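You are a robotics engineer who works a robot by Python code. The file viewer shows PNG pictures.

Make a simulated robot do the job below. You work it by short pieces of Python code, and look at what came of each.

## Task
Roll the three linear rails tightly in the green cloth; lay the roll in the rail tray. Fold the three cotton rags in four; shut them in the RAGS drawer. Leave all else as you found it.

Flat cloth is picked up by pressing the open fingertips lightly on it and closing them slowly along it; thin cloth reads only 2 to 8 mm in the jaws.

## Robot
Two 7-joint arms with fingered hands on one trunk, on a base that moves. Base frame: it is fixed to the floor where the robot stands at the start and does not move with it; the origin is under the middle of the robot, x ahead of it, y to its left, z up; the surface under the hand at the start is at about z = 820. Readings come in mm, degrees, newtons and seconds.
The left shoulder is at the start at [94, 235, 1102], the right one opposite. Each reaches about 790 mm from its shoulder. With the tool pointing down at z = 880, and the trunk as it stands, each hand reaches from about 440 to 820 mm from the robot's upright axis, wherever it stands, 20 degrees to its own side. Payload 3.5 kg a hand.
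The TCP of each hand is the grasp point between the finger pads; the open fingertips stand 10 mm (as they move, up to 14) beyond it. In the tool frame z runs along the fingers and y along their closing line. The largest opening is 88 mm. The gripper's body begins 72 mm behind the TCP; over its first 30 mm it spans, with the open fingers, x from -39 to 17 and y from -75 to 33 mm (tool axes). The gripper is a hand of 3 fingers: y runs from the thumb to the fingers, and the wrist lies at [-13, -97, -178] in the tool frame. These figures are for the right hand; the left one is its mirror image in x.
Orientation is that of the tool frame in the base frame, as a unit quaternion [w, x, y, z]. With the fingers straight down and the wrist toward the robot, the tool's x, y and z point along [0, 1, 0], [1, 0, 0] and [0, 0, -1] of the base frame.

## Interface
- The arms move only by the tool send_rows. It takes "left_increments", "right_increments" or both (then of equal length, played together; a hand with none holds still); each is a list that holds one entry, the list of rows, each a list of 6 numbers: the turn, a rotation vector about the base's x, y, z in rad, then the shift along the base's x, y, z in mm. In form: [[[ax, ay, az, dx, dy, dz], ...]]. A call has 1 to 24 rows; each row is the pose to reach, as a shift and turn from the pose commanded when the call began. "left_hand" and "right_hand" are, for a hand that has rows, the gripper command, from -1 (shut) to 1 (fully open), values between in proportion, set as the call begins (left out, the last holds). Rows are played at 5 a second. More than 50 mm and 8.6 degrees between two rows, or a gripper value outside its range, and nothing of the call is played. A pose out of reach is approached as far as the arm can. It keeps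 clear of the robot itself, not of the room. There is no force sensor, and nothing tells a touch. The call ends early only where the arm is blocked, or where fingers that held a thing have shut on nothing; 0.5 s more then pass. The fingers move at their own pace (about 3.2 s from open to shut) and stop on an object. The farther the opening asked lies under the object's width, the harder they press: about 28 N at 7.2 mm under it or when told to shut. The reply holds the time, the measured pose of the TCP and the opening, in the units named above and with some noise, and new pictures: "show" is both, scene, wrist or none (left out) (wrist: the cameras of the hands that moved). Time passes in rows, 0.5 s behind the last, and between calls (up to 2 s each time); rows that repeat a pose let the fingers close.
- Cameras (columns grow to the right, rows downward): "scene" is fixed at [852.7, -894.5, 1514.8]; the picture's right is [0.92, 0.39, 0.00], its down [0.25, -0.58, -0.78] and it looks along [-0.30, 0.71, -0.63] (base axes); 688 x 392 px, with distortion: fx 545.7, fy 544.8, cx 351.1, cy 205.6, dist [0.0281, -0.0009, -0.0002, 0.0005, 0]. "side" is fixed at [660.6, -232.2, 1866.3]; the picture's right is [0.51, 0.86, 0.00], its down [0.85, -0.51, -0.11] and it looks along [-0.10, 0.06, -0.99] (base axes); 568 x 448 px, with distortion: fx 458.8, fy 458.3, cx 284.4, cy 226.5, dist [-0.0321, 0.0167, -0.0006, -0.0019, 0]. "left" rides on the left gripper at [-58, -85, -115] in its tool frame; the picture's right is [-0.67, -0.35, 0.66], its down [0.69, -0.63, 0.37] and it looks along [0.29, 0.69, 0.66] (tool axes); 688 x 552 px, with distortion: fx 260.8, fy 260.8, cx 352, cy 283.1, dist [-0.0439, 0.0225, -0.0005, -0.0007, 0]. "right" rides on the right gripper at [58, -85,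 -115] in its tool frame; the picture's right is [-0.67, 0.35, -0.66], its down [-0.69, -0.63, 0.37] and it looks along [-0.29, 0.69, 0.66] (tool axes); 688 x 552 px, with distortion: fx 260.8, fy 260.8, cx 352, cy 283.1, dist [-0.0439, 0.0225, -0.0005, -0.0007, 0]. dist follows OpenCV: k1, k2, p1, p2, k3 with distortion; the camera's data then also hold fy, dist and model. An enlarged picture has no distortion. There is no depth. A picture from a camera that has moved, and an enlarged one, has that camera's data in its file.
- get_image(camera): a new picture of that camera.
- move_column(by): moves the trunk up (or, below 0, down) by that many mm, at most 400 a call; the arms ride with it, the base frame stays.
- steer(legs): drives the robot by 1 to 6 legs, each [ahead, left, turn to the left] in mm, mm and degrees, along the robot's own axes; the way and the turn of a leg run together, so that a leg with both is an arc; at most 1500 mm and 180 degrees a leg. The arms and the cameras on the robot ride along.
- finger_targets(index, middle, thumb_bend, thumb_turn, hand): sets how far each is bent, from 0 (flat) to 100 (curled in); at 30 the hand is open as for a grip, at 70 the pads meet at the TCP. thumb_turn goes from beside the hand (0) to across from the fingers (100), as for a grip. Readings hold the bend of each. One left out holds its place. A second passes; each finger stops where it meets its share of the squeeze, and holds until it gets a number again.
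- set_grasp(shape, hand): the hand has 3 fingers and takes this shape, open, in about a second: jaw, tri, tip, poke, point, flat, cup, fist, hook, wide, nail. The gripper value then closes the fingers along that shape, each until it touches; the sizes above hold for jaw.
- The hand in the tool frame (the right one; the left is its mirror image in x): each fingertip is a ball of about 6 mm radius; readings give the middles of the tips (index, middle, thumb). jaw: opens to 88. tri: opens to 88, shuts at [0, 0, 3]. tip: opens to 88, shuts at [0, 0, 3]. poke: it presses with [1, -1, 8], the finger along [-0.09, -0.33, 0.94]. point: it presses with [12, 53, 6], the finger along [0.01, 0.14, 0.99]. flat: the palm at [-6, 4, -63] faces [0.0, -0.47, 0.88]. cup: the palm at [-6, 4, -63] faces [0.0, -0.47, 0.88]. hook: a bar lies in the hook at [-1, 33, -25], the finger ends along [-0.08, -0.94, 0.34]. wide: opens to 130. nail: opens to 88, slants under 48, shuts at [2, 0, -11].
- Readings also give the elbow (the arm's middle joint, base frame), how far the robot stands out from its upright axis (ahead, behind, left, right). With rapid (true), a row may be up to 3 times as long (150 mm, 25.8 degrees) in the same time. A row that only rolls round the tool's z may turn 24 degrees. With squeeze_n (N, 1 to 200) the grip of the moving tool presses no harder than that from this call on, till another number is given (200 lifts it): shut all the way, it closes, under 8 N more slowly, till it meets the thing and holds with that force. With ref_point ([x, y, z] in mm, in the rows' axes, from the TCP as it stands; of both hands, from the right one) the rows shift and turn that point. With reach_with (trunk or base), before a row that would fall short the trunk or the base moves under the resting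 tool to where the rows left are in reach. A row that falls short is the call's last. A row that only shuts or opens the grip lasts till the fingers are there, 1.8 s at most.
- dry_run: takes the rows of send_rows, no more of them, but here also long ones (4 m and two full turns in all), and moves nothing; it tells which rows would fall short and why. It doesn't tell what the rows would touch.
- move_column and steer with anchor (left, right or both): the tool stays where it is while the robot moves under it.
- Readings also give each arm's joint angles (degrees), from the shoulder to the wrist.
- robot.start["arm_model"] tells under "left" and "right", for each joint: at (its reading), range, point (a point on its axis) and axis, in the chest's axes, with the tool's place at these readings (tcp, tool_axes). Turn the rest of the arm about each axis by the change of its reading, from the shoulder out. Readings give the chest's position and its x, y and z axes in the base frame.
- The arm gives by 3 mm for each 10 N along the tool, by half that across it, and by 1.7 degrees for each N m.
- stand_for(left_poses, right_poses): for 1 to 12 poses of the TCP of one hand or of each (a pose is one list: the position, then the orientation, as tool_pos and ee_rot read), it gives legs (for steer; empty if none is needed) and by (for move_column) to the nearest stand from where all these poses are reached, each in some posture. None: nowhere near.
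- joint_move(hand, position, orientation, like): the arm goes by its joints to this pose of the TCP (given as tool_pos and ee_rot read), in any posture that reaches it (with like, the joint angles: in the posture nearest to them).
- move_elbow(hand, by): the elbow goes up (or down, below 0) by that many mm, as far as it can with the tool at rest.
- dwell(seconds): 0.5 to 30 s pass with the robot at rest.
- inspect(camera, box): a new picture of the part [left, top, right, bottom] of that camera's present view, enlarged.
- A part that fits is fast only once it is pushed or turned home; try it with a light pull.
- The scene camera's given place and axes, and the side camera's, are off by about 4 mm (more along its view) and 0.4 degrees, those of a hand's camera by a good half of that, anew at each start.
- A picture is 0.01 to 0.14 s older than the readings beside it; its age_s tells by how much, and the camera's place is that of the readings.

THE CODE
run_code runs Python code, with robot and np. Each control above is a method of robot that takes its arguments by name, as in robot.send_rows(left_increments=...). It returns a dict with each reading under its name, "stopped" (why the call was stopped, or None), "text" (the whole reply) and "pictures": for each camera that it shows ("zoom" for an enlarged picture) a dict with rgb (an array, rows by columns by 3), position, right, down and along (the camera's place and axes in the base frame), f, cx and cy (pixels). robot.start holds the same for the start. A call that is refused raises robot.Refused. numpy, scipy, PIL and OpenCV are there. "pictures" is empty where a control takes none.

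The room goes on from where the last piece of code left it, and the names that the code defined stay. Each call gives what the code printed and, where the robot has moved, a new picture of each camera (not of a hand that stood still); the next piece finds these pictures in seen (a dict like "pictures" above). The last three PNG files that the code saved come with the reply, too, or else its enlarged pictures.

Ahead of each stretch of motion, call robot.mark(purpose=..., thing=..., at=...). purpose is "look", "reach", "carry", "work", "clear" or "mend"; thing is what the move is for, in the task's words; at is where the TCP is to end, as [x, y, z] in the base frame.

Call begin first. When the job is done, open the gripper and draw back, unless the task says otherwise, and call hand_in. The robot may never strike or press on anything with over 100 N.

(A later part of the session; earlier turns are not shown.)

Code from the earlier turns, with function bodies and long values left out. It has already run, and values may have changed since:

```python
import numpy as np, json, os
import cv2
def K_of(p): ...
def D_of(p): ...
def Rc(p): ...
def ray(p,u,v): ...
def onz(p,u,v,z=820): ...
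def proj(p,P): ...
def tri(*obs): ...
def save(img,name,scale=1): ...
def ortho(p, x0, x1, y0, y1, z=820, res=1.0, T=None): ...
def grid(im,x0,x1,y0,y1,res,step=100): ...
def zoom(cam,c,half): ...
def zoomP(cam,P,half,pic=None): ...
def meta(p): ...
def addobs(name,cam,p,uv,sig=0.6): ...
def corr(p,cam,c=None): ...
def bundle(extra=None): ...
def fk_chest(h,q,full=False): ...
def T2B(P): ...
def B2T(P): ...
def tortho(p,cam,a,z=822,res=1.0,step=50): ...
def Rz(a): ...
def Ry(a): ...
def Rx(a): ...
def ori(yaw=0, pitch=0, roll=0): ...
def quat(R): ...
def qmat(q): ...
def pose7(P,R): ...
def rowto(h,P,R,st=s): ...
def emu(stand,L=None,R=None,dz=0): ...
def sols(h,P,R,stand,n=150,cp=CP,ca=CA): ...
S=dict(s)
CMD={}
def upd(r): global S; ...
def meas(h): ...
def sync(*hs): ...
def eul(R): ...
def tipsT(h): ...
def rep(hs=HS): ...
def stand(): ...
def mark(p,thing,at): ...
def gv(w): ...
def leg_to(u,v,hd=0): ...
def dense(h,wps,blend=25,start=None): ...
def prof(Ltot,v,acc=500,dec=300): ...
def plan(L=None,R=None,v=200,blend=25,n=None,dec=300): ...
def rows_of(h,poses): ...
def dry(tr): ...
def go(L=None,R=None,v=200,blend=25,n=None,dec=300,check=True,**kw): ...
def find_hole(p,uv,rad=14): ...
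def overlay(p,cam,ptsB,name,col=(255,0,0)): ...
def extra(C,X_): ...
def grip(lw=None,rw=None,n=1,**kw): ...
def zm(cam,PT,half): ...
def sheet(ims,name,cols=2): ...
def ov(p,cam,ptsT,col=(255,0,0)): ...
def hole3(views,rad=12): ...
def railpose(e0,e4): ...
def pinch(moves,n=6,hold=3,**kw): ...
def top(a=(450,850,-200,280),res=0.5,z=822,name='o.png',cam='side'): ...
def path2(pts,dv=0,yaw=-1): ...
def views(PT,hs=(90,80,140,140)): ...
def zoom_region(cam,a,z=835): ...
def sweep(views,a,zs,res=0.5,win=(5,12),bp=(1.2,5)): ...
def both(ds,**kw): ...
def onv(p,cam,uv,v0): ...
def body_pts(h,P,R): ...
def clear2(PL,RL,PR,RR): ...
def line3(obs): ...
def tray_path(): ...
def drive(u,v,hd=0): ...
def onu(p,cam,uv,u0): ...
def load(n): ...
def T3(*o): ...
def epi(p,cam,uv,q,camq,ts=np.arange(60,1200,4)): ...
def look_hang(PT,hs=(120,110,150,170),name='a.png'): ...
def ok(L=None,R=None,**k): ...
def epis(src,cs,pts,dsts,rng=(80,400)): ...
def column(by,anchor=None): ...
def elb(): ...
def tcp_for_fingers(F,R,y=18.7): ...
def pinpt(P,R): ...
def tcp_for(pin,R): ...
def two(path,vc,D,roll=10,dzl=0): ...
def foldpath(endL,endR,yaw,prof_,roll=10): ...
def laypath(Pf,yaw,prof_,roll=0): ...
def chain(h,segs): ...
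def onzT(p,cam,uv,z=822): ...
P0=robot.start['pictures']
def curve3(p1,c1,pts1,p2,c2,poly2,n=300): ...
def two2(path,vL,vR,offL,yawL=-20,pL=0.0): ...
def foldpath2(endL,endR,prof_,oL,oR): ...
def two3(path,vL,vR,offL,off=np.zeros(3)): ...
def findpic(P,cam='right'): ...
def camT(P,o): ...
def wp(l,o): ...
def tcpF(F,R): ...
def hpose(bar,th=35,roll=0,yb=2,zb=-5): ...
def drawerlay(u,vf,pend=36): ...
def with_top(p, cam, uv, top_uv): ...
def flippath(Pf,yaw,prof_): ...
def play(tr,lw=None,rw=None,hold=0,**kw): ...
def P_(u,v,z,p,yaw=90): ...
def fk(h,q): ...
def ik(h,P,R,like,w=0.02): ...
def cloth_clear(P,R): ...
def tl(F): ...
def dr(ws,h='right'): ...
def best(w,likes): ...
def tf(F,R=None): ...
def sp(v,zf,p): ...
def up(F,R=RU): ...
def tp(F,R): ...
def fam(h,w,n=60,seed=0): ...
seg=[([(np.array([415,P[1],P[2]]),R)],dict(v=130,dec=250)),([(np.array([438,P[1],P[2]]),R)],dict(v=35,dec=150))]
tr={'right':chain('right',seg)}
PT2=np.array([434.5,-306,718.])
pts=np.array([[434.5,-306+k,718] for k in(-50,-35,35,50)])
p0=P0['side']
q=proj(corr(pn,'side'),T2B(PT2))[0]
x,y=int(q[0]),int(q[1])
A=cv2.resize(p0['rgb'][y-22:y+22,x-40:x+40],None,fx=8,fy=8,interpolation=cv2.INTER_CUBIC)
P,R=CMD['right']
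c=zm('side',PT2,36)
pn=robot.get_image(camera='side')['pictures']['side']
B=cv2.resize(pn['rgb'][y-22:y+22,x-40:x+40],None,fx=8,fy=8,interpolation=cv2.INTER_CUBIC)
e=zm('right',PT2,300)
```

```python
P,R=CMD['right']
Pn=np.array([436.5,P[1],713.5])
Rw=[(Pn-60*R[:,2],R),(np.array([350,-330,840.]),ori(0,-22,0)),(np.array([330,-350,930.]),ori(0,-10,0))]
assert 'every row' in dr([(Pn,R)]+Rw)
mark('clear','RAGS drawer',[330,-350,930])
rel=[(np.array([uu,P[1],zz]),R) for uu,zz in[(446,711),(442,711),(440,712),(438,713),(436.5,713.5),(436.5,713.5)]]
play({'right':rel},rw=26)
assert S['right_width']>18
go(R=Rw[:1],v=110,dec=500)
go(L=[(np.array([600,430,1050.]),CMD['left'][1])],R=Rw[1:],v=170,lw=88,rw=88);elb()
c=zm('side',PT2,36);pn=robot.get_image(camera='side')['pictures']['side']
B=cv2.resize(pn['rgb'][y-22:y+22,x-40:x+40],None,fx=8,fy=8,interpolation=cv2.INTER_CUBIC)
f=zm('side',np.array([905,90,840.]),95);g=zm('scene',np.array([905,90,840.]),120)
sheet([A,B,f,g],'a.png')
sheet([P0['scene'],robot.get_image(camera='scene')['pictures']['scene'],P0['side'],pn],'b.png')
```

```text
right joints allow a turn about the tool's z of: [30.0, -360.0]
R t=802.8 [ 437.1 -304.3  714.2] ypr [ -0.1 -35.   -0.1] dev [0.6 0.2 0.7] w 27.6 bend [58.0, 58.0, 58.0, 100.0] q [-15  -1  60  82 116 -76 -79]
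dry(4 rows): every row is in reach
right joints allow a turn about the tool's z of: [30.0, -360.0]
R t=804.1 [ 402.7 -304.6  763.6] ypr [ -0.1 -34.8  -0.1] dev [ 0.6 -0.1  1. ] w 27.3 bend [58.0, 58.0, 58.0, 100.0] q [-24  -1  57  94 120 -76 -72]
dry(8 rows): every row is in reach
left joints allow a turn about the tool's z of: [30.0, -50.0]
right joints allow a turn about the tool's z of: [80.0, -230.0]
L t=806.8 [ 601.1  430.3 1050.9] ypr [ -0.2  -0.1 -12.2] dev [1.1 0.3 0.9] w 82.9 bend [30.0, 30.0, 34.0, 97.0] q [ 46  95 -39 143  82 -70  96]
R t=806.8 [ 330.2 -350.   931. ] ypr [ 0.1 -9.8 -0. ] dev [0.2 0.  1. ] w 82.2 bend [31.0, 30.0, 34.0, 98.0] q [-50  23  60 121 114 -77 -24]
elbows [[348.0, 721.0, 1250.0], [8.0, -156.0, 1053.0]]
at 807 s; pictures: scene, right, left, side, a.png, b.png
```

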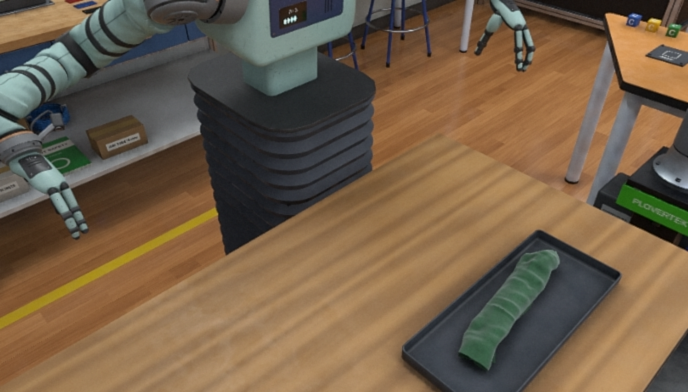

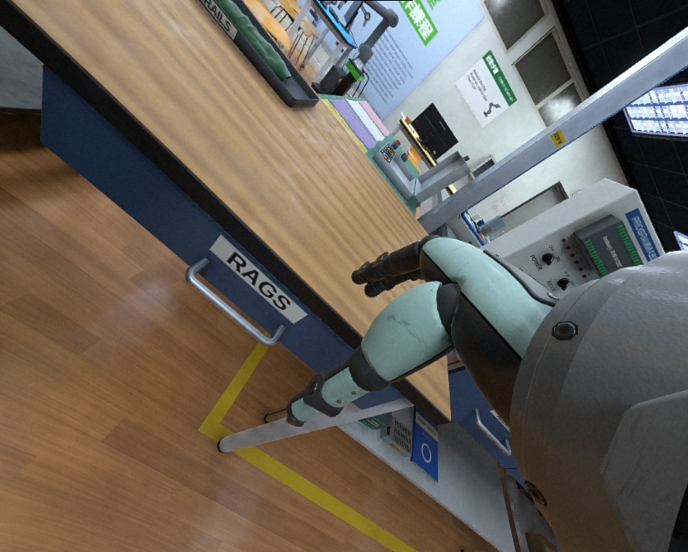

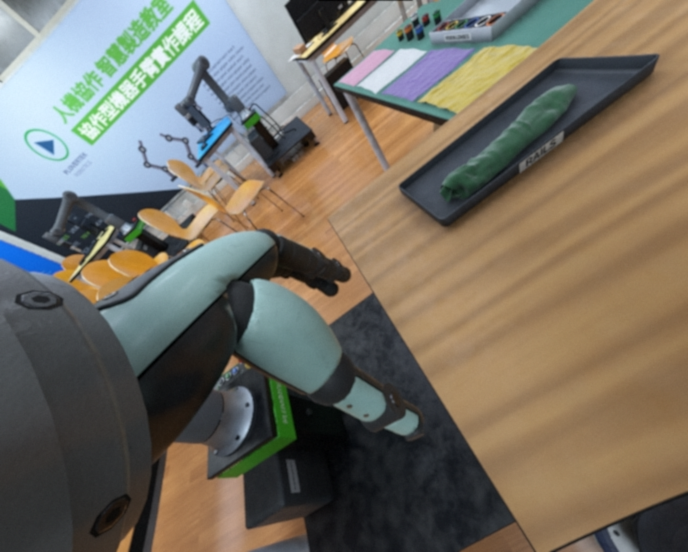

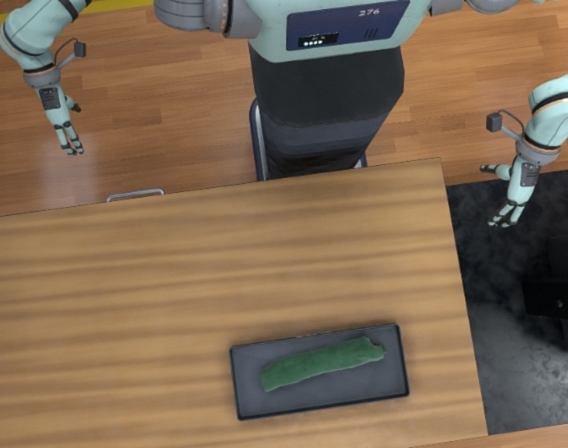

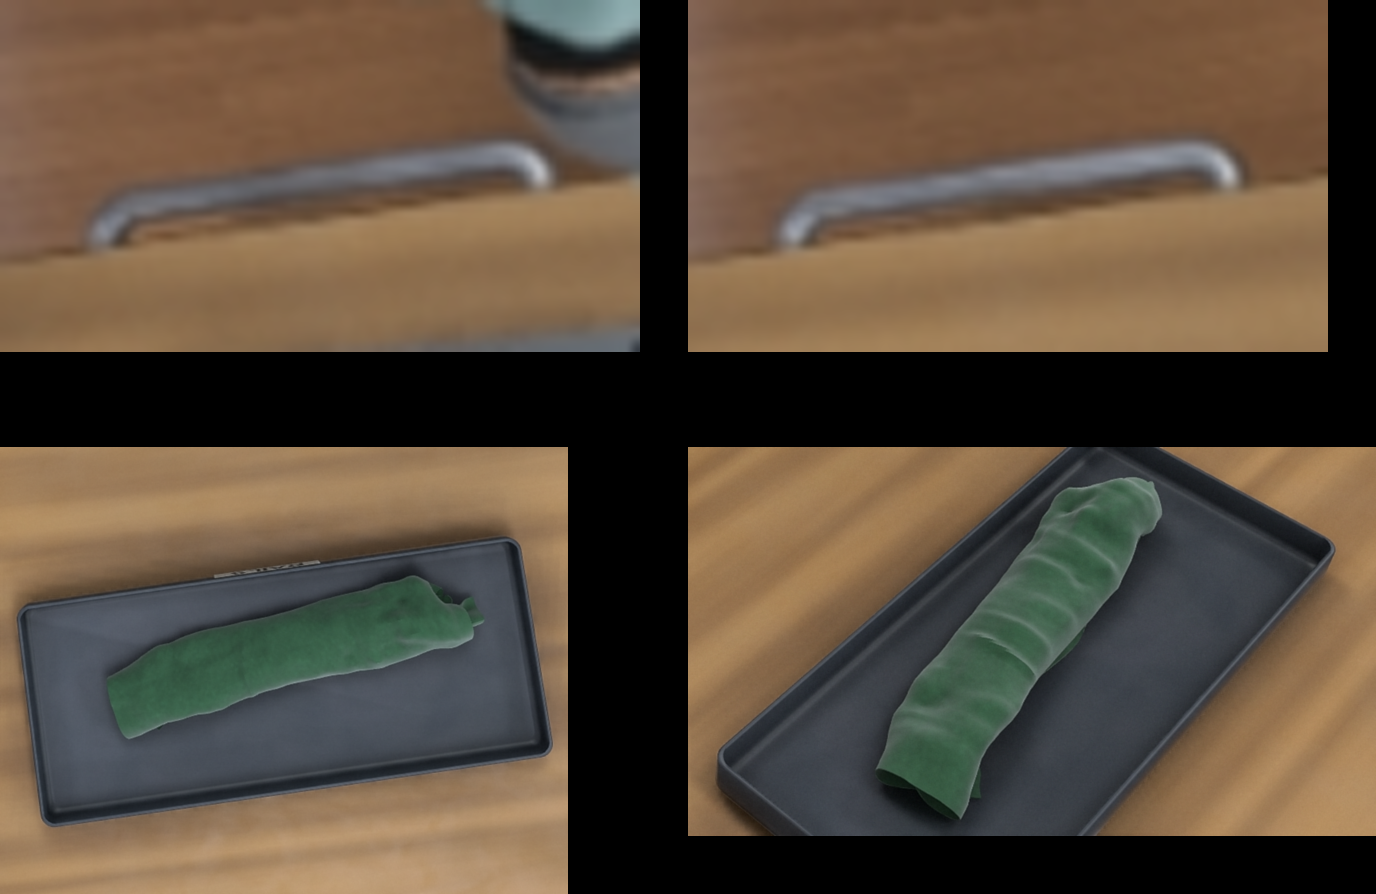

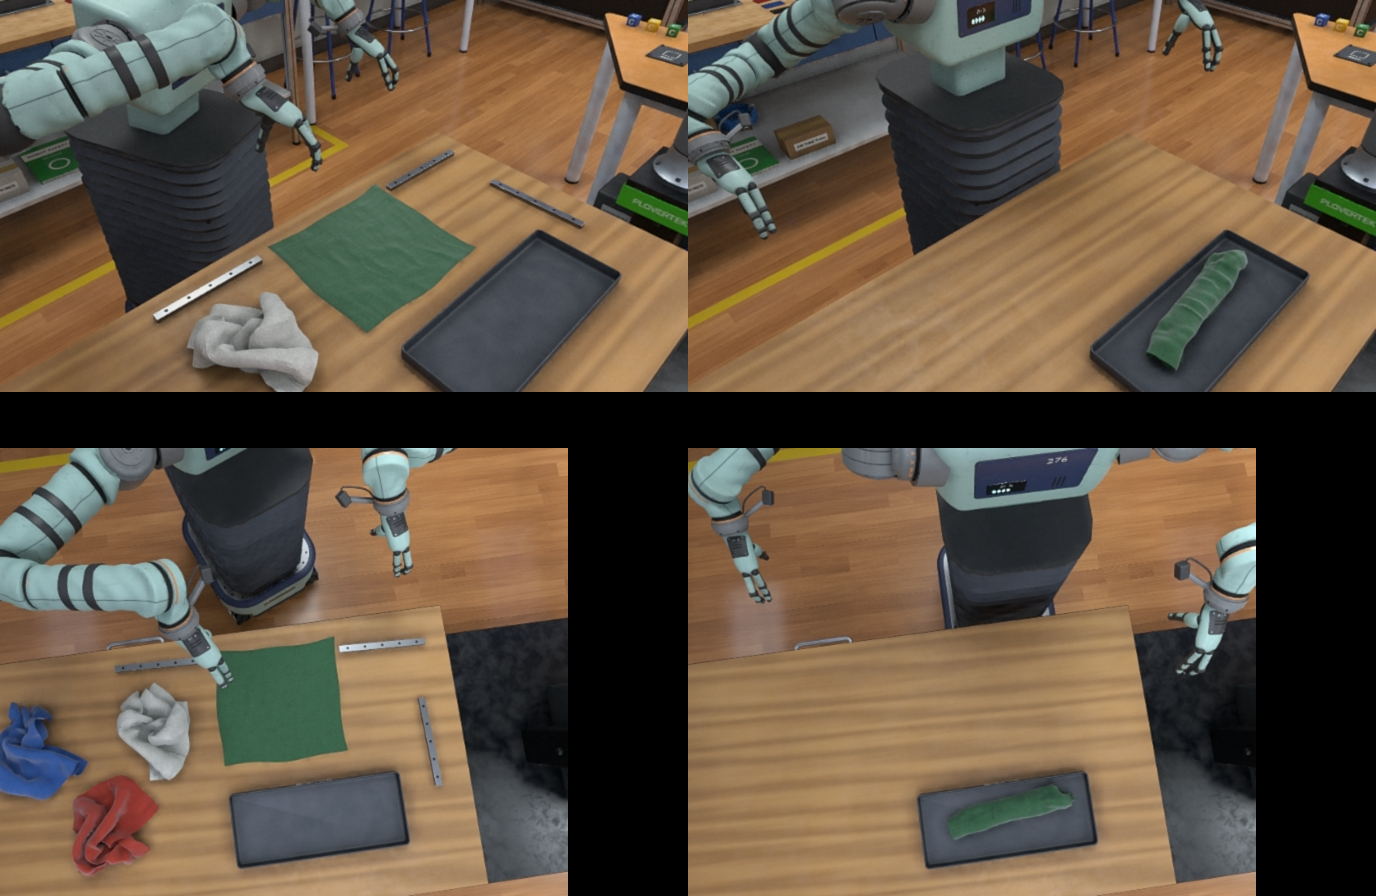

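```python
from PIL import Image
for c in ("scene","side"):
    r = robot.get_image(camera=c)
    p = r["pictures"][c]["rgb"]
    im = Image.fromarray(np.asarray(p).astype("uint8"))
    im = im.resize((im.width*2, im.height*2), Image.LANCZOS)
    im.save(f"final_{c}.png")
print(r["text"][:1500])
```

```text
taken
at 807 s; pictures: final_scene.png, final_side.png
```

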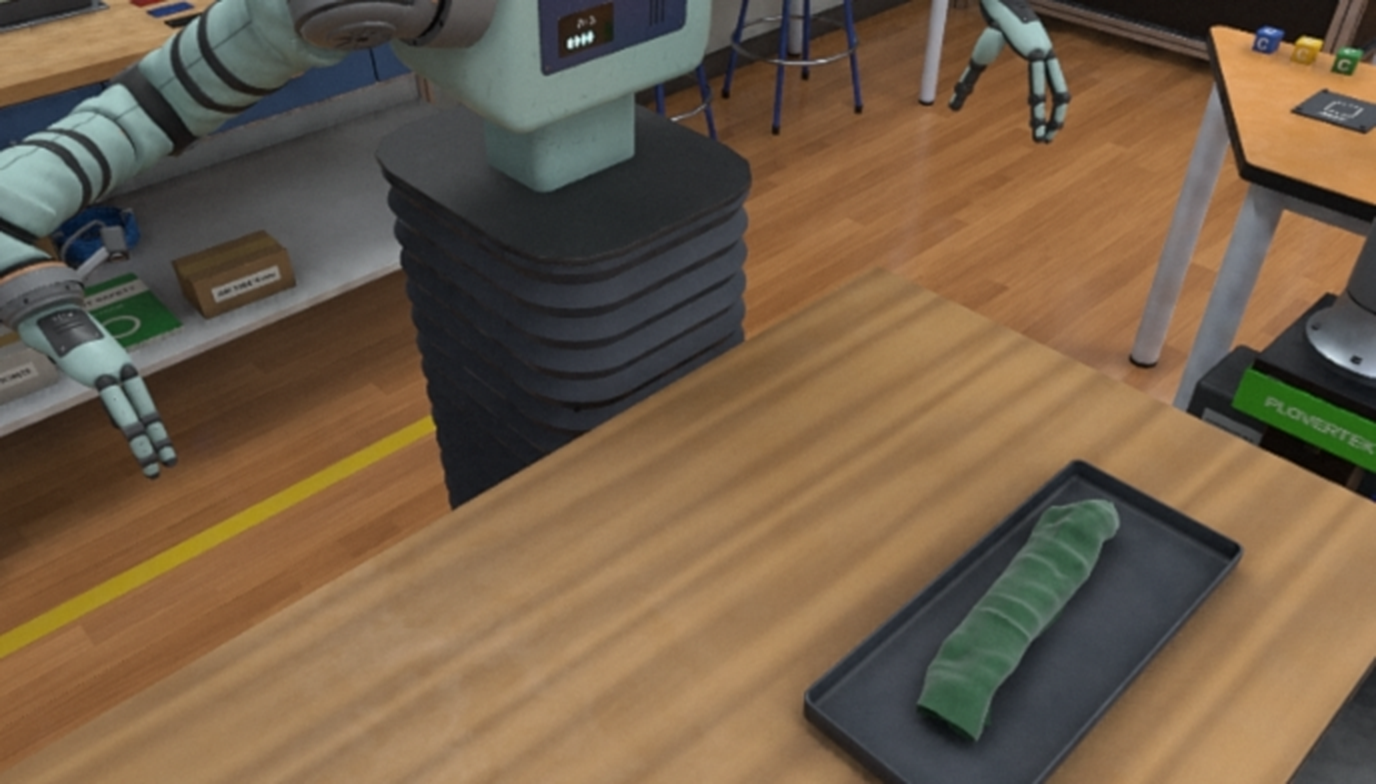

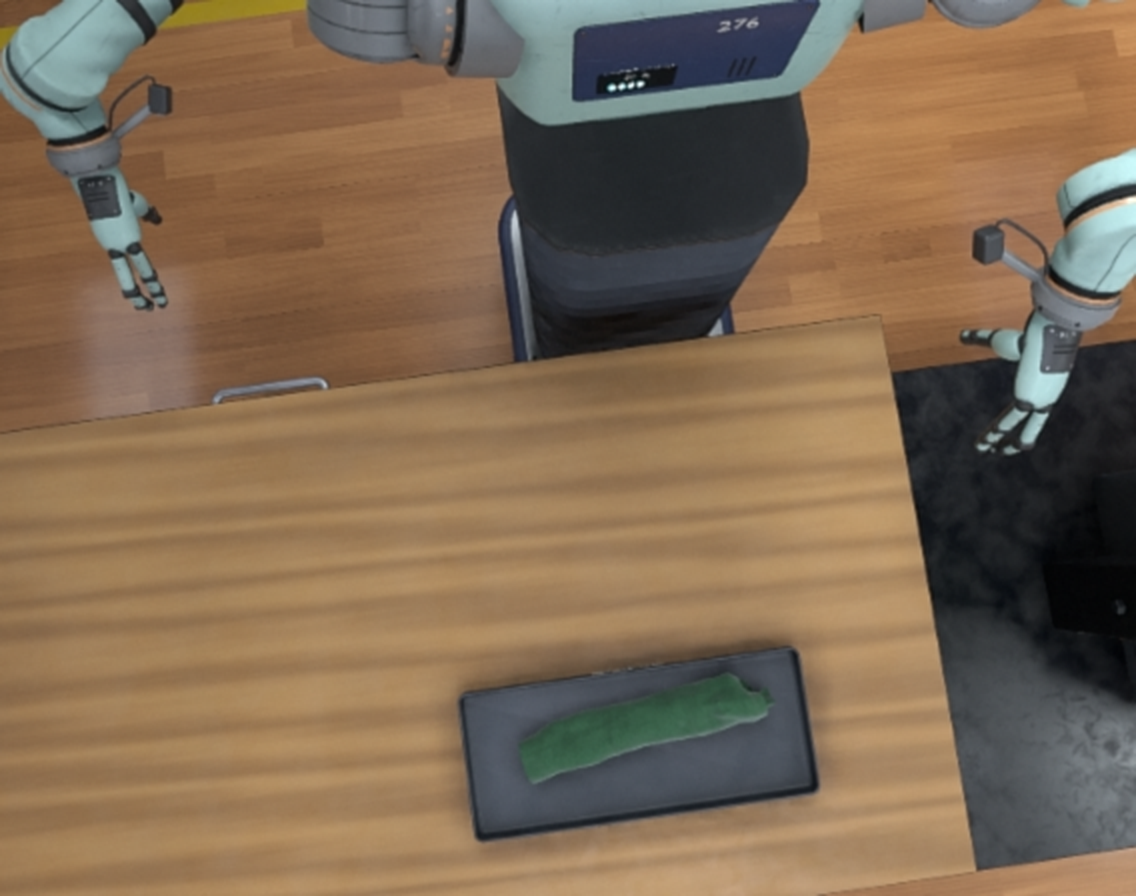

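Request:
hand_in()

```text
Handed in.
```

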